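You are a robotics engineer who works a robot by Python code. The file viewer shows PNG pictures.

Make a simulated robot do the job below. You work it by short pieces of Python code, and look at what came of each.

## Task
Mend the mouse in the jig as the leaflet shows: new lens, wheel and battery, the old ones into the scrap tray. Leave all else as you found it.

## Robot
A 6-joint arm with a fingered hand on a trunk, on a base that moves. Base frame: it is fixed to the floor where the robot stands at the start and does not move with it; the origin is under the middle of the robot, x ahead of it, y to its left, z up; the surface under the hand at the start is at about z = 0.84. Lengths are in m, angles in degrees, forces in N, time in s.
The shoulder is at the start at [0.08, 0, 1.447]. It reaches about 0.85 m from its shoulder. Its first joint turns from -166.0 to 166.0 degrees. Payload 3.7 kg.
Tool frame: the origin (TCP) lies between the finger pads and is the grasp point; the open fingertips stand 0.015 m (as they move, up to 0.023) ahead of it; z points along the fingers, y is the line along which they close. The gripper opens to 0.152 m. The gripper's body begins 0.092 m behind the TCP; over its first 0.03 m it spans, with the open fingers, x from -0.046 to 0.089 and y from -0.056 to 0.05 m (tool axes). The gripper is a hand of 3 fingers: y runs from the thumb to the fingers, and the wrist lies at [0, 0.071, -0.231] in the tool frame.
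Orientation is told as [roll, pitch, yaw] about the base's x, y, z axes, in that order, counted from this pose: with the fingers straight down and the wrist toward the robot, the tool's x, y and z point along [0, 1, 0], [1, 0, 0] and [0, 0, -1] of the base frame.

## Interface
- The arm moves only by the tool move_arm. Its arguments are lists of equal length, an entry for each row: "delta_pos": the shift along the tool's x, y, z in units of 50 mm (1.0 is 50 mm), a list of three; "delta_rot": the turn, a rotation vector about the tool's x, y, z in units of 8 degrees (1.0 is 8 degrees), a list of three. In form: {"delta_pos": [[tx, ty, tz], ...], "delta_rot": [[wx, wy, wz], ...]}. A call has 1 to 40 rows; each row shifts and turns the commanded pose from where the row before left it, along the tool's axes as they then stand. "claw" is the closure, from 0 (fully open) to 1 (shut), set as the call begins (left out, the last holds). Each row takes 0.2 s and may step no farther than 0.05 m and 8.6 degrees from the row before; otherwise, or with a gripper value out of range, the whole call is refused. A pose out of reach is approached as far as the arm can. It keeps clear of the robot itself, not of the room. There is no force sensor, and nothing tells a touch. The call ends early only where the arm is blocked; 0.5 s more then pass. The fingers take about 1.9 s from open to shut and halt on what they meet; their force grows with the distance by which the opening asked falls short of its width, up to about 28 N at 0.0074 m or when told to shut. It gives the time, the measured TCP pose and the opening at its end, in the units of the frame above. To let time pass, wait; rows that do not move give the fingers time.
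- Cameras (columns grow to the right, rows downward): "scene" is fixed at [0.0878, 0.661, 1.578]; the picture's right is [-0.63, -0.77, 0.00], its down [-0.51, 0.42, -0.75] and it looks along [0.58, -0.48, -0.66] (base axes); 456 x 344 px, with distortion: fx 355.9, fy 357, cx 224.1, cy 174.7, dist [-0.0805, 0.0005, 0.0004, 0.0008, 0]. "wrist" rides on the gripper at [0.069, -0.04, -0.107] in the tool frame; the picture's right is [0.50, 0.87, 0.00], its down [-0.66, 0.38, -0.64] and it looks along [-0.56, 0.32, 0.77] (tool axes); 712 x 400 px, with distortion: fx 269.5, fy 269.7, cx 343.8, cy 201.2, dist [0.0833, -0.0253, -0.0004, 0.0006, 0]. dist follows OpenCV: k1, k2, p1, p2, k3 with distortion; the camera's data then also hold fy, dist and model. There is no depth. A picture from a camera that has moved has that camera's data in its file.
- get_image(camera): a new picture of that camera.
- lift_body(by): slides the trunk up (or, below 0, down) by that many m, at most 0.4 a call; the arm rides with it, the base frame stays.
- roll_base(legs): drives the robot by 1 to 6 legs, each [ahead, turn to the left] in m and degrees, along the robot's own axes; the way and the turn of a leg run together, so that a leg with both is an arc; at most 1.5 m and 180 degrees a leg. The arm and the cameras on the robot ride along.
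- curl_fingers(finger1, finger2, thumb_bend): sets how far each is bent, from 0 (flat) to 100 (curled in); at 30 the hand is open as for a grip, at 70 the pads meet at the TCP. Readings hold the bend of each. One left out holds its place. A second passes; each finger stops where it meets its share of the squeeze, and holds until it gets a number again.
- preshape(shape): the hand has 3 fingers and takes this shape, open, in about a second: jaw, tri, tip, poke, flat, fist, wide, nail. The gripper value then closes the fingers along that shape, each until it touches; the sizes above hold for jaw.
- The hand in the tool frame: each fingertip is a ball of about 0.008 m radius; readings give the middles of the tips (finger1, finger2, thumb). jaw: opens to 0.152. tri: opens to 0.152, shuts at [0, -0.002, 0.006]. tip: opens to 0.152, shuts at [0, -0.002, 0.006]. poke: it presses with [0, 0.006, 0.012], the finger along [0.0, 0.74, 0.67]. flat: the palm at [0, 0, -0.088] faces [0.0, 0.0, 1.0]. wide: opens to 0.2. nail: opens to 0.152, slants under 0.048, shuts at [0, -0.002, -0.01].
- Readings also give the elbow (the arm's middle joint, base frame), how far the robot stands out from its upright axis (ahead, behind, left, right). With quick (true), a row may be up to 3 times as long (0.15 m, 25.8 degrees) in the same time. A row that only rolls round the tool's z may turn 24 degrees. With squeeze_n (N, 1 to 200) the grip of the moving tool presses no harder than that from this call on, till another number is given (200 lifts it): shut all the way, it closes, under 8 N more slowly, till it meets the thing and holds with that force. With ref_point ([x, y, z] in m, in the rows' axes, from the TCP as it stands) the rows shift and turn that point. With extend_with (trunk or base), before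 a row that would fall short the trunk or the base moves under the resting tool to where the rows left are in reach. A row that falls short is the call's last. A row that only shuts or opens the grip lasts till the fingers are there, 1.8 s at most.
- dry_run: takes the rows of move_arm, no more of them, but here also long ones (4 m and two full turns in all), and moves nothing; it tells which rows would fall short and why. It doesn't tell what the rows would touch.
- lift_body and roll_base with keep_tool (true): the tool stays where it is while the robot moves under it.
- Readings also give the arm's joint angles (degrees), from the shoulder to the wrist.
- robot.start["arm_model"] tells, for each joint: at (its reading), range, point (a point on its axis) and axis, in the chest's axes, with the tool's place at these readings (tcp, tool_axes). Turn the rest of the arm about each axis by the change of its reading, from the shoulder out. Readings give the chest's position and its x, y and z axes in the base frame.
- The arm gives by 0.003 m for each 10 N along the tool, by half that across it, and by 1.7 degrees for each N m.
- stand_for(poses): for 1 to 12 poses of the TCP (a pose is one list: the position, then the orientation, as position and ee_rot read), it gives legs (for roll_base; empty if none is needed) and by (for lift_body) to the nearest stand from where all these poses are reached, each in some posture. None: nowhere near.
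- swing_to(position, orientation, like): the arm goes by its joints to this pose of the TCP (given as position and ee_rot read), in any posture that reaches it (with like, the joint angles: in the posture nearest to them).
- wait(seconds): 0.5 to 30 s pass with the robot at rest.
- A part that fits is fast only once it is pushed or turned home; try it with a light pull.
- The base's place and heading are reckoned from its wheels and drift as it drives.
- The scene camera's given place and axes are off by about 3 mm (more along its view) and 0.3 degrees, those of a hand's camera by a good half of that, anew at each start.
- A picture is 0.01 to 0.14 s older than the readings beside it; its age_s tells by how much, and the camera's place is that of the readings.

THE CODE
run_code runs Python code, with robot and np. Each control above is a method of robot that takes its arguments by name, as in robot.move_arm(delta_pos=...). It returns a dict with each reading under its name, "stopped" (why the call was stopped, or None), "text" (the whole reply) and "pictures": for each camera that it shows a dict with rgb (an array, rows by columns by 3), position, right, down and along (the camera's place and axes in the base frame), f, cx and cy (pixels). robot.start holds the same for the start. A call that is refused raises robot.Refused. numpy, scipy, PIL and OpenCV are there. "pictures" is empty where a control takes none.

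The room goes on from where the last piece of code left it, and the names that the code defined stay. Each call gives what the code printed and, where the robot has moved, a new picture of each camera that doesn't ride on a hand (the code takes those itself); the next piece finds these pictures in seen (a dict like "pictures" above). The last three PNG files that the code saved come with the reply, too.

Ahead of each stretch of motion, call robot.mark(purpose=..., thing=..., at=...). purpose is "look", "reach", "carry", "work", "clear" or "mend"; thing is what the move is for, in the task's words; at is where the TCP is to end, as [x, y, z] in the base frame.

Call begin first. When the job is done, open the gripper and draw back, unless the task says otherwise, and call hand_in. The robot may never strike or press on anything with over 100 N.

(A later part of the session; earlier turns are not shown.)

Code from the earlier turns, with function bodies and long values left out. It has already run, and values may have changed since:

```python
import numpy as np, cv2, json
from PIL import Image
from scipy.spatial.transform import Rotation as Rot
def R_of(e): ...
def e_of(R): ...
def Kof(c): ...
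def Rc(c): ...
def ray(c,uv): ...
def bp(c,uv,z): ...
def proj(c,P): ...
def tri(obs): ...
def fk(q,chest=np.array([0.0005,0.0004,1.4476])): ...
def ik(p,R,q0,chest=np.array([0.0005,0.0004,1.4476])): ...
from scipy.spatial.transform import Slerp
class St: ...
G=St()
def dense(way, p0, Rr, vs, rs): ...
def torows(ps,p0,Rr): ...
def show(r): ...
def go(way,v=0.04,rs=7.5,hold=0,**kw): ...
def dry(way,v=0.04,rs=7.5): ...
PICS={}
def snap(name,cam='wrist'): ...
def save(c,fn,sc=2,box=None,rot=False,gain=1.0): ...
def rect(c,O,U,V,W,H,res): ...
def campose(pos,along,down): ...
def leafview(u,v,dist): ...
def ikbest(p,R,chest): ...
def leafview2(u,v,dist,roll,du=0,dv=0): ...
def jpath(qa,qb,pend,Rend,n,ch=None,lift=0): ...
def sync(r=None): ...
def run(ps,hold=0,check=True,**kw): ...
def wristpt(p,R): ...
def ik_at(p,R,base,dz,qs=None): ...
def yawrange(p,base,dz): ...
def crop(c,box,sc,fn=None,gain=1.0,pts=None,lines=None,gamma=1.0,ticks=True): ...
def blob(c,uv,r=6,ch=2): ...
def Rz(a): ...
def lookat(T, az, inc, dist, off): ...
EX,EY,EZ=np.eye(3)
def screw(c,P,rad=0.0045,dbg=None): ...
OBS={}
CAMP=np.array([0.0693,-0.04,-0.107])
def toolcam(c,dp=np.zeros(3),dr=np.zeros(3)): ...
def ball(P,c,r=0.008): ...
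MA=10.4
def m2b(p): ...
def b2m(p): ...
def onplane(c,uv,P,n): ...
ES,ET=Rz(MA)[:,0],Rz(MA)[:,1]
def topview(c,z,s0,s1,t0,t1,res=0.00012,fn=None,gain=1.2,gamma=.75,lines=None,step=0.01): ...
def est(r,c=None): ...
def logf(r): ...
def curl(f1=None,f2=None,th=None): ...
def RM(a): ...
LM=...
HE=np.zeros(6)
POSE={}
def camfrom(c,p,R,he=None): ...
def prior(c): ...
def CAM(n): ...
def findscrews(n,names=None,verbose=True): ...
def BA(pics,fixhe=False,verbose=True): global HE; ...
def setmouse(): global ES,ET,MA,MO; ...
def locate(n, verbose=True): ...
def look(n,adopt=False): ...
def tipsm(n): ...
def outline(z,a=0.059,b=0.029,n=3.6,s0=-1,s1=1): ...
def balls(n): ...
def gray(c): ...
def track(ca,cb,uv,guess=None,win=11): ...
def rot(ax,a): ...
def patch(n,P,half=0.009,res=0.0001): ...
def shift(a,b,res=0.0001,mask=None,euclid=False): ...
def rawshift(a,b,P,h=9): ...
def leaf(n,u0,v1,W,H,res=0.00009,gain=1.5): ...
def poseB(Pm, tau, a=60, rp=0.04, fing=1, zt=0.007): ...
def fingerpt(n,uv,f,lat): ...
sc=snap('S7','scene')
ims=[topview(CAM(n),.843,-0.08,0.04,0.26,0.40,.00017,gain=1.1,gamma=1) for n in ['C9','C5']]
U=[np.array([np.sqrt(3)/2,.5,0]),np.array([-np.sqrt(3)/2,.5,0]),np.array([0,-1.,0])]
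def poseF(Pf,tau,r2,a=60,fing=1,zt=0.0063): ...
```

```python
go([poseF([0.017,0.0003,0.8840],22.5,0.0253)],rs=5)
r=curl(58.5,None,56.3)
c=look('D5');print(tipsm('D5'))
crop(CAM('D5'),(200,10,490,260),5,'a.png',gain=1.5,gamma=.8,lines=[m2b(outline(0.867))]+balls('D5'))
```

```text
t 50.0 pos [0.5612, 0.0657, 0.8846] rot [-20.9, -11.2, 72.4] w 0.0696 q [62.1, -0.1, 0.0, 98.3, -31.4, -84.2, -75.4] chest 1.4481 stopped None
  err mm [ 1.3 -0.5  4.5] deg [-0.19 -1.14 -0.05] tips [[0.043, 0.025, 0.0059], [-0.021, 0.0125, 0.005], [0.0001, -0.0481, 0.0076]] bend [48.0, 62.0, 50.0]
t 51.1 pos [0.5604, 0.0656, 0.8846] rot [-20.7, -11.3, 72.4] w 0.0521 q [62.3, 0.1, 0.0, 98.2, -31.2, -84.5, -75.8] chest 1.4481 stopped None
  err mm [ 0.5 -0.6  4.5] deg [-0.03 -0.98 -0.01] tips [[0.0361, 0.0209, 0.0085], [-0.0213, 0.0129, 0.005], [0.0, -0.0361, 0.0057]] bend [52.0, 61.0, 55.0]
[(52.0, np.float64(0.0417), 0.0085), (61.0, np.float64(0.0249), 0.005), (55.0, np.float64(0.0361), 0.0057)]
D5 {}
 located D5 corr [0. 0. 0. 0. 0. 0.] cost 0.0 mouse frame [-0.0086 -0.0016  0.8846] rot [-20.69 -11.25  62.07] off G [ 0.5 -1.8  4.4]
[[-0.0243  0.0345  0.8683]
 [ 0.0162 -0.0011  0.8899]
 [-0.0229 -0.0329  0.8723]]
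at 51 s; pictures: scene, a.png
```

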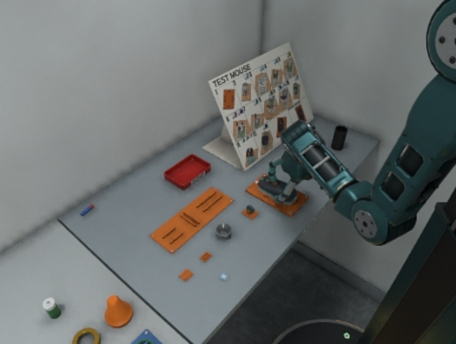

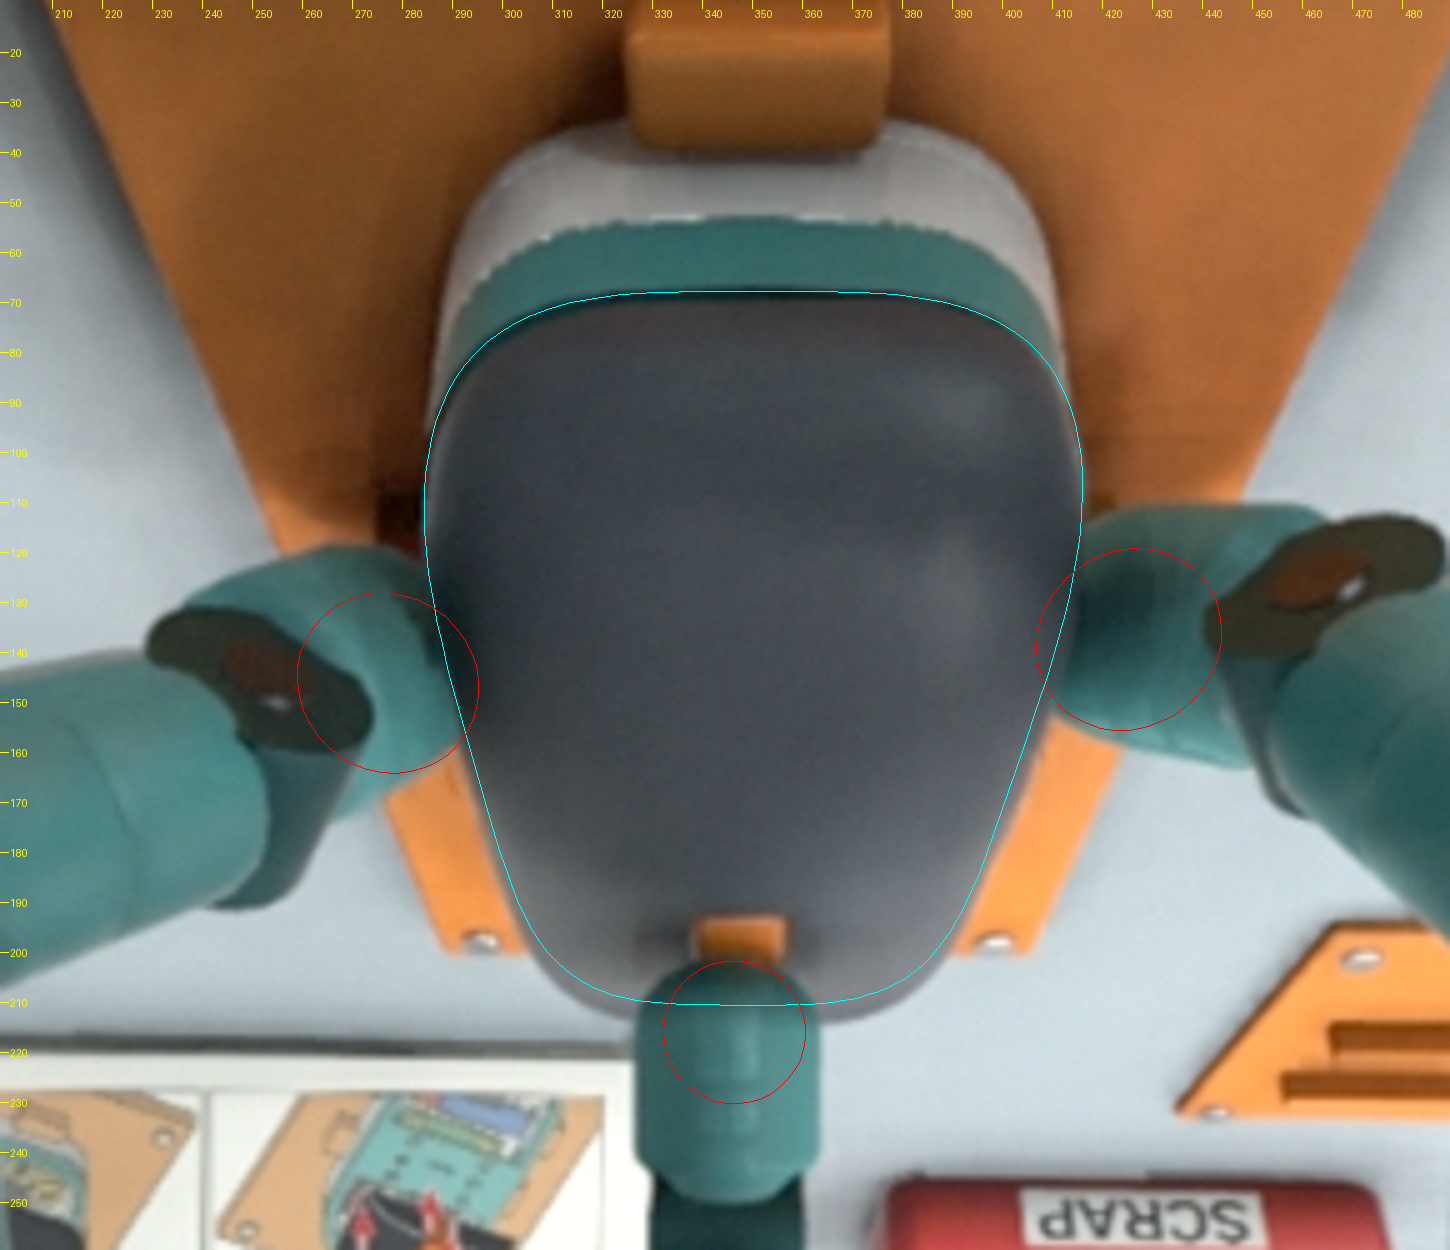

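```python
B=poseF([0.0185,0.0003,0.8845],16,0.0253)
robot.mark(purpose='work',thing='mouse cover',at=B[0].tolist())
r=go([B],rs=2);logf(r)
c=look('D6');print(tipsm('D6'))
crop(CAM('D6'),(200,10,490,260),5,'a.png',gain=1.5,gamma=.8,lines=[m2b(outline(0.867))]+balls('D6'))
```

```text
t 52.2 pos [0.5631, 0.0637, 0.8871] rot [-15.2, -8.0, 71.2] w 0.052 q [60.4, 4.2, 0.0, 95.0, -33.9, -91.0, -77.9] chest 1.4481 stopped None
  err mm [ 2.  -2.7  3.5] deg [-0.33 -1.2  -0.24] tips [[0.0373, 0.0218, 0.0088], [-0.0215, 0.012, 0.0056], [0.0001, -0.0337, 0.0054]] bend [51.0, 62.0, 55.0]
[(51.0, np.float64(0.0432), 0.0088), (62.0, np.float64(0.0246), 0.0056), (55.0, np.float64(0.0337), 0.0054)]
D6 {}
 located D6 corr [0. 0. 0. 0. 0. 0.] cost 0.0 mouse frame [-0.0068 -0.0035  0.887 ] rot [-15.24  -8.02  60.9 ] off G [ 1.4 -3.6  3.5]
[[-0.0245  0.034   0.872 ]
 [ 0.0183 -0.0039  0.889 ]
 [-0.0216 -0.0326  0.8772]]
at 52 s; pictures: scene, a.png
```

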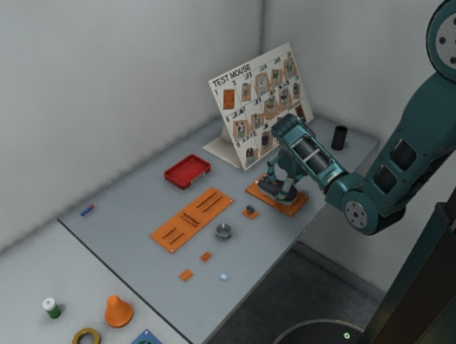

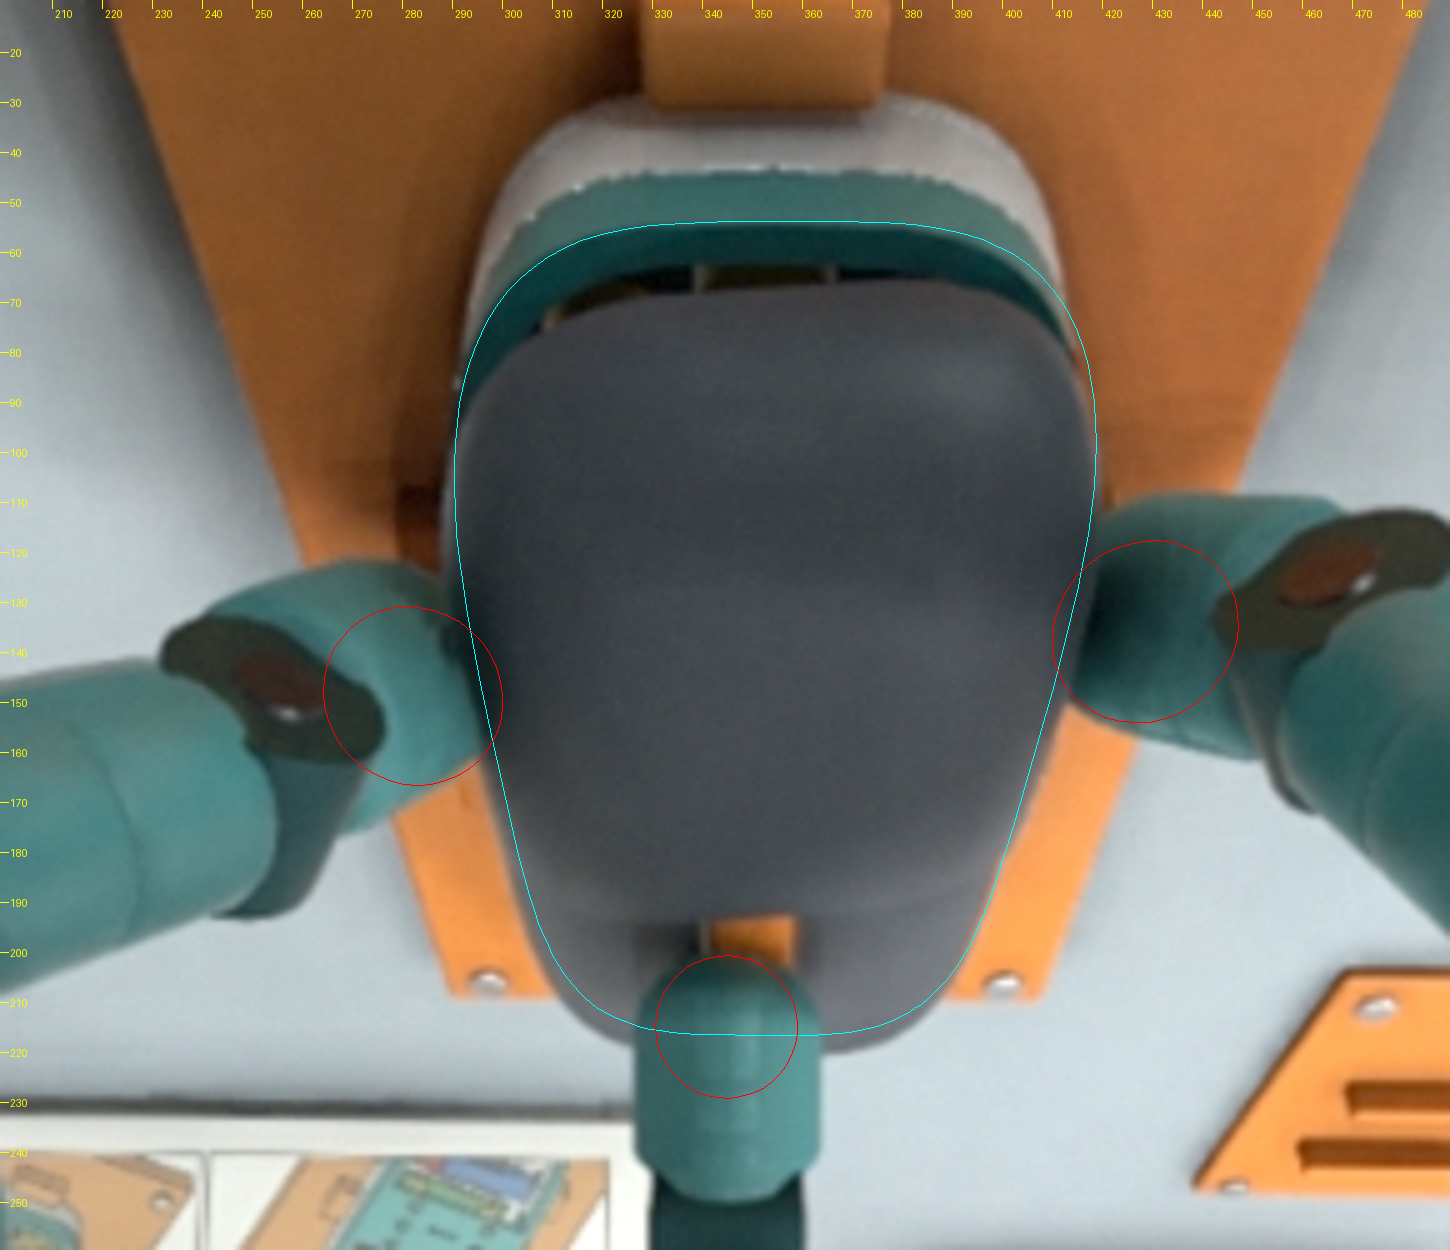

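```python
p1=G.p+[0,0,0.006]-0.001*ET+0.0005*ES
robot.mark(purpose='carry',thing='mouse cover',at=(p1+[0,0,.012]).tolist())
r=go([(p1,G.R,0.002),(p1+[0,0,.012],G.R,0.005)]);logf(r)
c=look('D7');print(tipsm('D7'));save(c,'b.png',2,gain=1.3)
crop(CAM('D7'),(200,0,490,260),5,'a.png',gain=1.5,gamma=.8,lines=[m2b(outline(0.867))]+balls('D7'))
```

```text
t 54.0 pos [0.5618, 0.0653, 0.9002] rot [-14.2, -7.9, 71.1] w 0.0521 q [60.4, 4.8, 0.0, 97.6, -34.0, -94.4, -80.1] chest 1.4466 stopped None
  err mm [ 0.1 -0.2 -1.4] deg [-0.1  -0.23 -0.2 ] tips [[0.0352, 0.0198, 0.007], [-0.021, 0.0116, 0.0066], [0.0, -0.0369, 0.0053]] bend [53.0, 62.0, 54.0]
[(53.0, np.float64(0.0404), 0.007), (62.0, np.float64(0.024), 0.0066), (54.0, np.float64(0.0369), 0.0053)]
D7 {}
 located D7 corr [0. 0. 0. 0. 0. 0.] cost 0.0 mouse frame [-0.007  -0.0019  0.8997] rot [-14.24  -7.92  60.79] off G [ 0.3 -1.1 -1.8]
[[-0.0246  0.0329  0.8872]
 [ 0.0179 -0.0024  0.9001]
 [-0.0233 -0.0338  0.8896]]
at 54 s; pictures: scene, b.png, a.png
```

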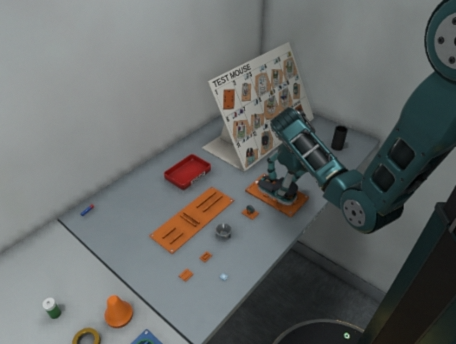

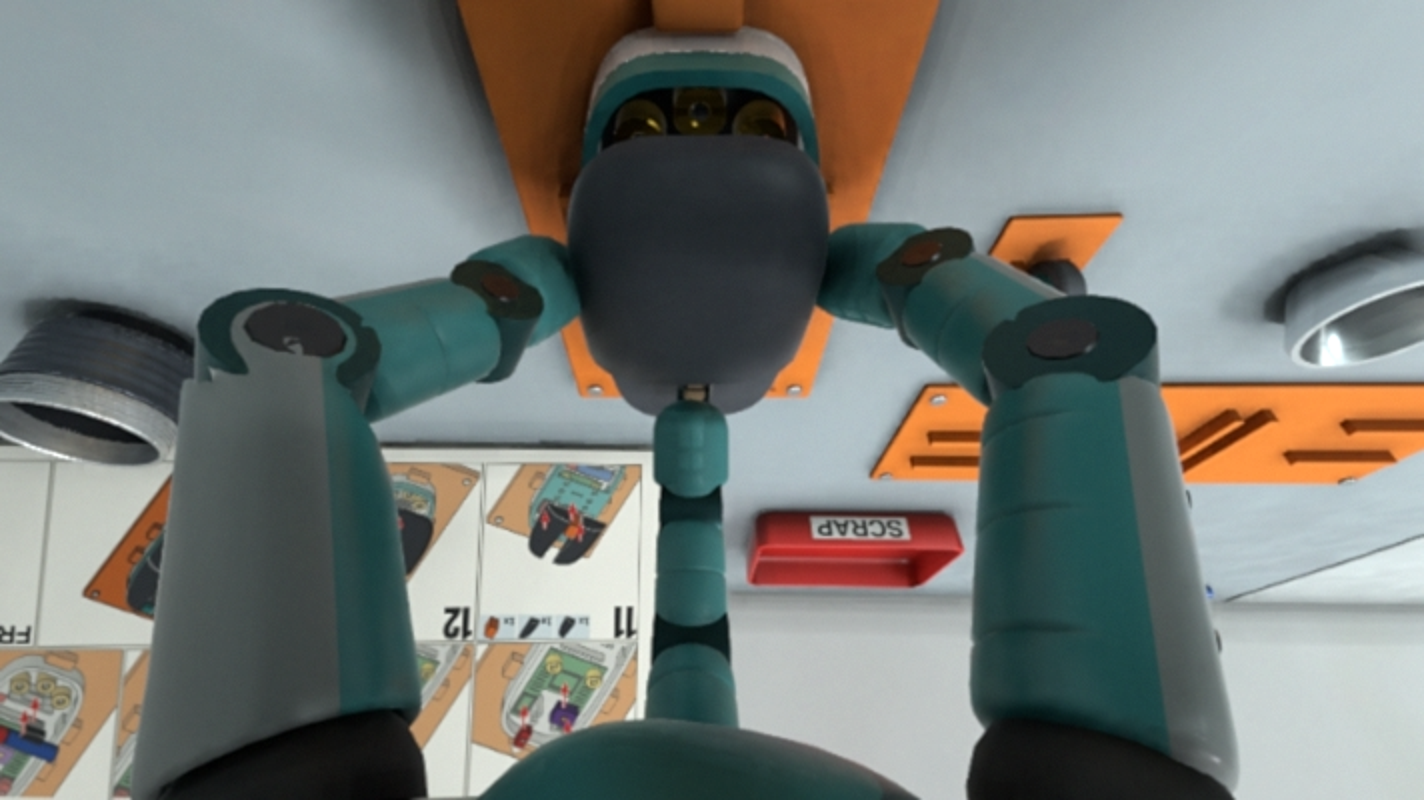

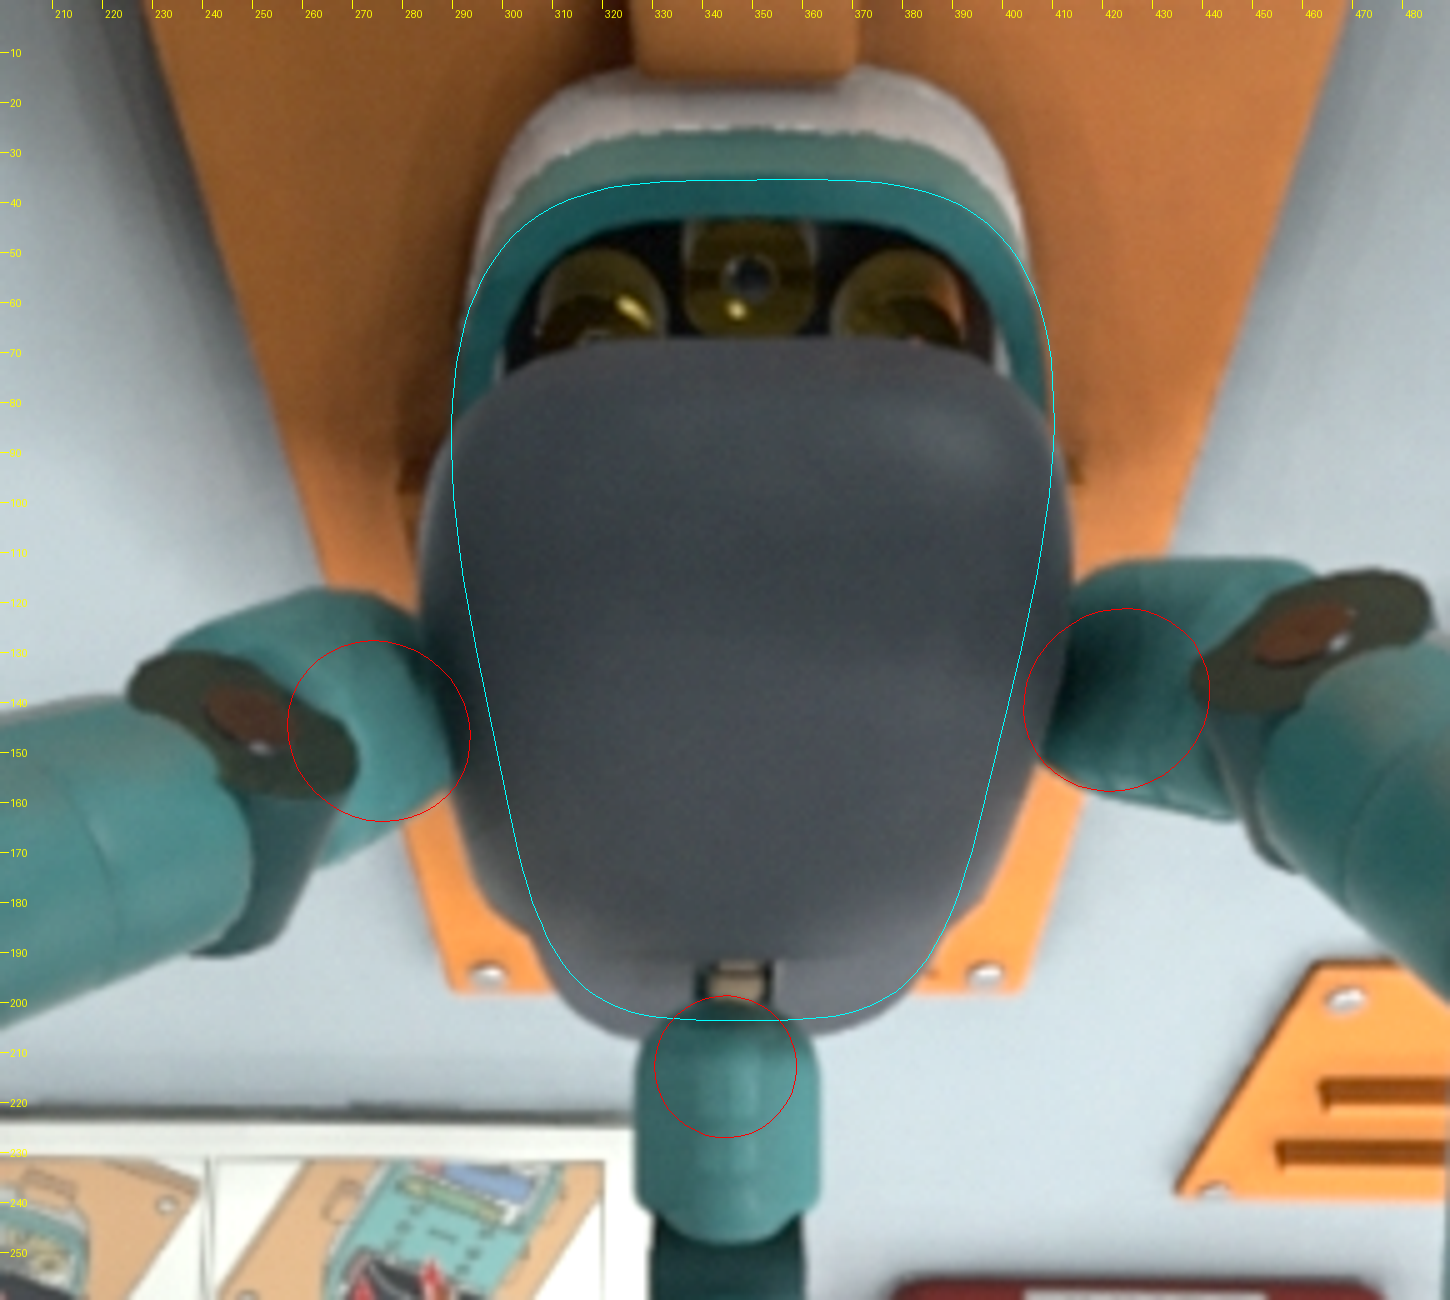

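```python
crop(PICS['D7'],(430,180,712,255),6,'a.png')
crop(PICS['C0'],(310,235,510,345),8,'b.png')
crop(PICS['D0'],(425,170,712,240),6,'c.png')
```

```text
at 54 s; pictures: a.png, b.png, c.png
```

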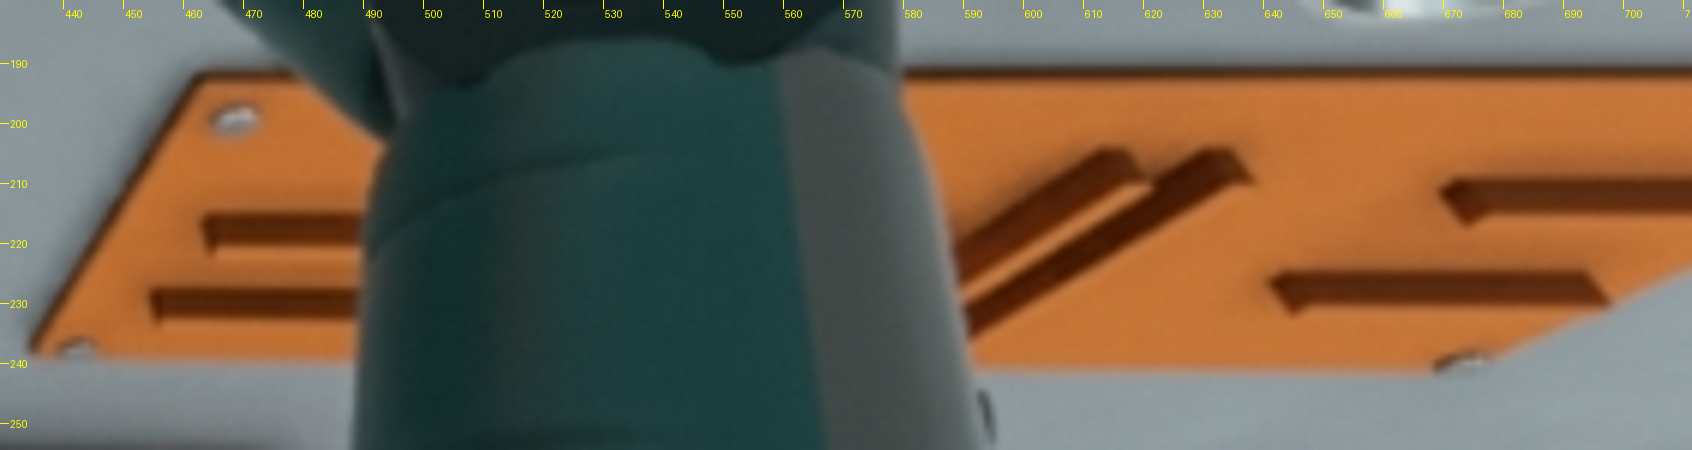

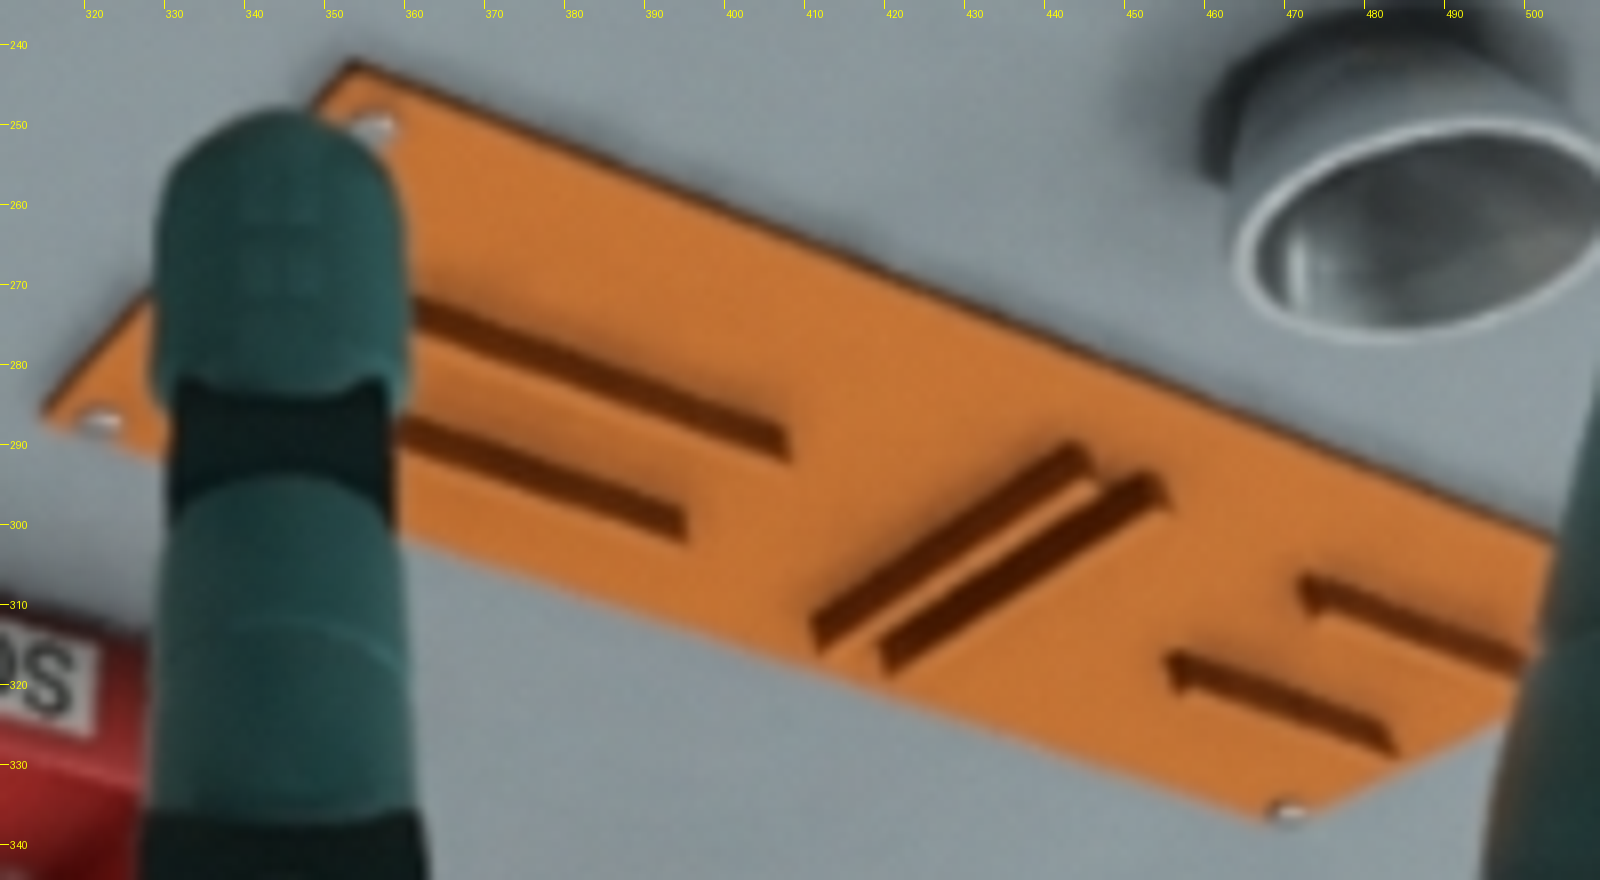

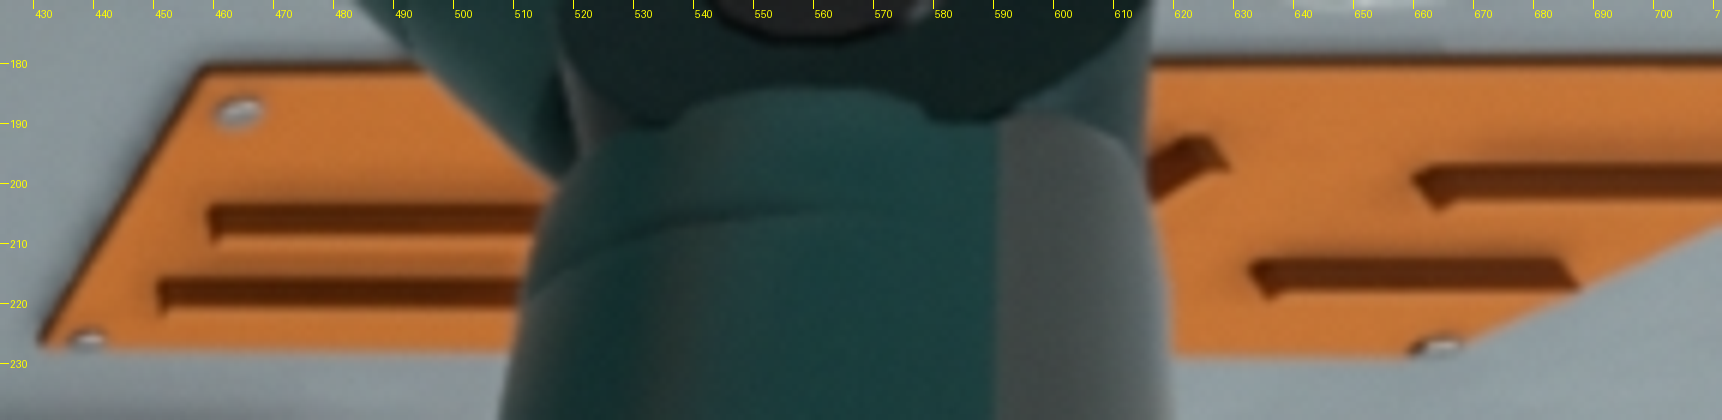

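```python
def addobs(k,d):
    for n,uv in d.items(): OBS[(n,k)]=np.array(uv,float)
    if k not in LM: LM[k]=tri([(CAM(n),uv) for (n,kk),uv in OBS.items() if kk==k])[0]
addobs('p_restc',{'C0':(353.8,243.2),'D7':(463.3,193),'D0':(459,181.7)})
addobs('p_restc2',{'C0':(314.3,286.3),'D7':(434.2,238.5),'D0':(430.5,227.3),'M2':(317.3,260.9),'M3':(252,213.8)})
addobs('p_r2',{'C0':(322,287.3),'D7':(442.6,237.7),'D0':(439,226.4),'M2':(324.3,262.3),'M3':(259,216.5)})
addobs('p_r4',{'C0':(470.6,336),'D7':(674.5,239.6),'D0':(665,227.3),'M2':(439.6,326.8)})
addobs('p_rib2b',{'D7':(638.7,210.2),'D0':(629.6,198),'C0':(456.3,298.6),'M2':(441,287.8)})
addobs('p_rib2a',{'C0':(411.5,316.5),'M2':(397,301.5),'M3':(314.3,241)})
addobs('p_rib3bL',{'D7':(698,230.5),'D0':(688,217.7),'C0':(484.5,329.3),'M2':(454.7,321.2),'M3':(351.3,250.6)})
addobs('p_rib3bR',{'D7':(645,232),'D0':(636,219.5),'C0':(456.8,321.6),'M2':(434.3,311)})
addobs('p_rib1aR',{'D7':(464.3,222.3),'D0':(460,210.5),'M2':(354.5,249.7),'M3':(291.5,216.4)})
addobs('p_rib1aL',{'C0':(408.5,292.7),'M2':(402.5,277.7),'M3':(324.6,232.4)})
addobs('r1',{'D7':(468.7,199.3),'D0':(464.3,188.2)})
addobs('jFR',{'D0':(296.8,183.6),'D7':(297.7,194.3)});addobs('jFL',{'D0':(393.8,183.8),'D7':(397,194.3)})
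for k in list(LM):
    if 'dpi' in k or 'seam' in k: pass
BA(['M2','M3','C0','C1','C3','C8','D0','D7'])
setmouse()
for k in LM: print(k,b2m(LM[k]))
```

```text
cost 36.59131442957125 HE mm/mrad [-0.83 -0.    2.31 -2.49  0.2  -1.26] sd [0.63 0.61 1.11 1.58 2.2  1.74]
M2 [ 0.9 -0.4  0.  -0.4 -0.4  0.6]
M3 [-0.   0.1  0.1  0.3 -0.  -0.1]
C0 [-0.1  0.1 -0.2  0.8 -0.2  0.4]
C1 [ 0.  -0.2 -0.5  0.2  0.1 -0.5]
C3 [-0.2 -0.2 -0.3  0.2  0.7 -1. ]
C8 [-0.4  0.2 -0.1  0.1  0.3 -0.2]
D0 [ 0.   0.1  0.2 -0.5 -0.1 -0.1]
D7 [-0.   0.1  1.3 -0.8 -0.2  0.8]
jFL [0.6334 0.1221 0.8489] [0.61 0.63 0.88]
jFR [0.6484 0.0399 0.849 ] [0.64 0.5  0.87]
jRL [0.4883 0.0955 0.849 ] [0.63 0.57 0.88]
jRR [0.5033 0.0133 0.8489] [0.58 0.55 0.87]
p_FRcorner [0.6561 0.0335 0.8467] [0.8  0.57 0.99]
p_RLcorner [0.4797 0.1007 0.8465] [0.69 0.71 1.06]
p_dpiFL [0.584  0.0751 0.8813] [0.57 0.6  0.99]
p_dpiFR [0.5863 0.0662 0.8803] [0.56 0.56 0.96]
p_dpiRL [0.5707 0.0724 0.8814] [0.54 0.57 0.96]
p_dpiRR [0.5722 0.0633 0.8813] [0.55 0.6  1.  ]
p_r2 [0.709  0.2015 0.845 ] [1.37 1.3  1.19]
p_r4 [0.6668 0.435  0.8443] [2.15 4.33 1.82]
p_restc [0.6295 0.1805 0.8422] [0.92 1.07 1.12]
p_restc2 [0.7153 0.195  0.8435] [1.41 1.28 1.21]
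p_rib1aL [0.6452 0.2779 0.8505] [1.27 2.25 1.5 ]
p_rib1aR [0.6619 0.1981 0.8512] [1.16 1.27 1.18]
p_rib2a [0.6775 0.3198 0.8518] [1.63 2.79 1.62]
p_rib2b [0.6164 0.3264 0.851 ] [1.48 2.84 1.53]
p_rib3bL [0.6372 0.4165 0.8506] [1.51 3.37 1.45]
p_rib3bR [0.6486 0.3729 0.8508] [1.76 3.33 1.6 ]
p_seamR [0.5741 0.0395 0.8662] [0.56 0.61 0.99]
p_wheelaxle [0.5655 0.1707 0.8564] [0.69 1.45 1.32]
r1 [0.6338 0.1873 0.8456] [0.74 0.94 0.95]
mouse [0.5684 0.0677 0.    ] 10.38495443731026 [[ 0.0738 -0.0418  0.849 ]
 [ 0.0737  0.0418  0.8489]
 [-0.0737  0.0418  0.849 ]
 [-0.0738 -0.0418  0.8489]]
jFR [ 0.0738 -0.0418  0.849 ]
jFL [0.0737 0.0418 0.8489]
jRL [-0.0737  0.0418  0.849 ]
jRR [-0.0738 -0.0418  0.8489]
r1 [0.0859 0.1059 0.8456]
r2 [0.1669 0.1098 0.841 ]
p_RLcorner [-0.0812  0.0485  0.8465]
p_FRcorner [ 0.0801 -0.0494  0.8467]
p_dpiFR [ 0.0174 -0.0047  0.8803]
p_dpiFL [0.0167 0.0045 0.8813]
p_dpiRR [ 0.003  -0.005   0.8813]
p_dpiRL [0.0031 0.0043 0.8814]
p_seamR [ 0.0006 -0.0287  0.8662]
p_wheelaxle [0.0157 0.1019 0.8564]
p_restc [0.0805 0.1    0.8422]
p_restc2 [0.1674 0.0987 0.8435]
p_r2 [0.1624 0.1063 0.845 ]
p_r4 [0.163  0.3436 0.8443]
p_rib2b [0.0939 0.2458 0.851 ]
p_rib2a [0.1528 0.2283 0.8518]
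p_rib3bL [0.1306 0.3307 0.8506]
p_rib3bR [0.134  0.2857 0.8508]
p_rib1aR [0.1155 0.1114 0.8512]
p_rib1aL [0.1135 0.1929 0.8505]
at 54 s; pictures: none, as the robot has not moved
```

```python
addobs('jFR',{'D5':(296.4,197.8)});addobs('jFL',{'D5':(399,198.3)});addobs('r1',{'D5':(472,201.3)})
locate('D5');locate('D7')
ZF=0.8662
# cover frame = mouse frame with z measured from the frame's top
def objpose(s_,t_,z,yaw=0): return m2b([s_,t_,z]),Rz(MA+yaw)
def inhand(n,obj): p,R=POSE[n];return R.T@(obj[0]-p),R.T@obj[1]
def handfor(obj,ih): R=obj[1]@ih[1].T;return obj[0]-R@ih[0],R
def objat(n,ih): p,R=POSE[n];return p+R@ih[0],R@ih[1]
IHc=inhand('D5',objpose(-0.0005,0,ZF+0.0005))
G.p,G.R=POSE['D7'][0].copy(),POSE['D7'][1].copy()
CovRest=objpose(0.1234,0.237+0.028,0.851,90)
Hc=handfor(CovRest,IHc);print(b2m(Hc[0]),e_of(Hc[1]))
def curve(P0,R0_,P1,R1,h,n,ease=True,r0=0.1,r1=0.9):
    # arched path: leaves and arrives vertically
    P0,P1=np.array(P0),np.array(P1);c1=P0+[0,0,h[0]];c2=P1+[0,0,h[1]];sl=Slerp([0,1],Rot.from_matrix([R0_,R1]));out=[]
    for k in range(1,n+1):
        t=k/n;u=np.clip((t-r0)/(r1-r0),0,1)
        out.append(((1-t)**3*P0+3*(1-t)**2*t*c1+3*(1-t)*t*t*c2+t**3*P1,sl(u).as_matrix()))
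    return out
Pth=curve(G.p,G.R,Hc[0]+[0,0,.012],Hc[1],(0.035,0.06),15,r0=0.05,r1=0.95)
print(np.array([b2m(p) for p,_ in Pth]))
dry(Pth+[Hc],v=.05,rs=8.5)
```

```text
D5 {}
 located D5 corr [ 0.1 -0.4  0.4  0.2 -0.3 -0.2] cost 2.4 mouse frame [-0.0084 -0.0023  0.885 ] rot [-20.7  -11.27  61.97] off G [ -1.2  -1.6 -16.6]
D7 {}
 located D7 corr [-0.   0.1  1.1 -0.5  0.   0.8] cost 9.1 mouse frame [-0.0068 -0.002   0.9009] rot [-14.25  -7.89  60.75] off G [ 0.2 -1.  -0.7]
[0.1257 0.2571 0.8693] [-20.7003 -11.2703 162.3542]
[[-0.0052  0.0013  0.9074]
 [-0.0004  0.0106  0.9132]
 [ 0.0069  0.025   0.918 ]
 [ 0.0164  0.0435  0.9219]
 [ 0.0275  0.0652  0.9247]
 [ 0.0398  0.0892  0.9264]
 [ 0.0528  0.1146  0.9269]
 [ 0.066   0.1405  0.9262]
 [ 0.079   0.1659  0.9242]
 [ 0.0913  0.1899  0.9208]
 [ 0.1024  0.2117  0.916 ]
 [ 0.1119  0.2302  0.9097]
 [ 0.1192  0.2445  0.9019]
 [ 0.124   0.2538  0.8924]
 [ 0.1257  0.2571  0.8813]]
16 every row is in reach
fingertips at the last pose, as now bent (base frame): [[0.613, 0.323, 0.853], [0.641, 0.369, 0.872], [0.678, 0.336, 0.856]]
at 54 s; pictures: scene
```

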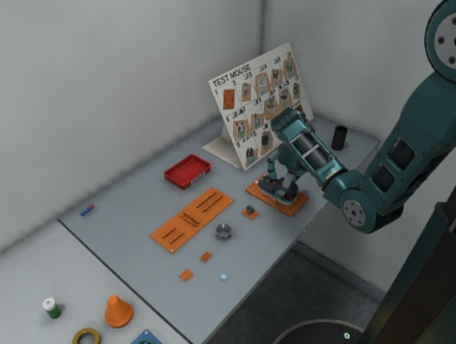

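```python
robot.mark(purpose='carry',thing='mouse cover',at=Hc[0].tolist())
run(Pth)
c=look('E0');save(c,'b.png',2,gain=1.2)
def box(s0,s1,t0,t1,z): return m2b([[s0,t0,z],[s1,t0,z],[s1,t1,z],[s0,t1,z],[s0,t0,z]])
RIBS=[box(0.0939,0.1528,0.2283,0.2313,0.851),box(0.0939,0.1528,0.2428,0.2458,0.851),box(0.1135,0.1165,0.1114,0.1929,0.851),box(0.1385,0.1415,0.1114,0.1929,0.851),box(0.1306,0.1336,0.2857,0.3307,0.851),box(0.102,0.105,0.2857,0.3307,0.851),box(0.0805,0.1674,0.0995,0.35,0.843)]
def onobj(o,P): return np.array(P)@o[1].T+o[0]
COV=outline(0.0,n=3.3,s1=0.0006)
crop(c,(200,0,490,280),5,'a.png',gain=1.2,gamma=.8,lines=RIBS+[(onobj(objat('E0',IHc),COV),'red')])
```

```text
t 57.4 pos [0.6462, 0.3435, 0.8789] rot [-20.6, -11.5, 162.6] w 0.0518 q [36.5, 19.3, 0.0, 71.4, -1.6, -56.9, -139.0] chest 1.4466 stopped None
  err mm [ 0.6  0.3 -2.4] deg [-0.02  0.25  0.27] tips [[0.0413, 0.0229, 0.0089], [-0.021, 0.0116, 0.0066], [0.0004, -0.0291, 0.0052]] bend [49.0, 62.0, 58.0]
E0 {}
 located E0 corr [0. 0. 0. 0. 0. 0.] cost 0.0 mouse frame [0.1257 0.2576 0.8788] rot [-20.64 -11.53 152.2 ] off G [-0.   0.5 -2.4]
at 57 s; pictures: scene, b.png, a.png
```

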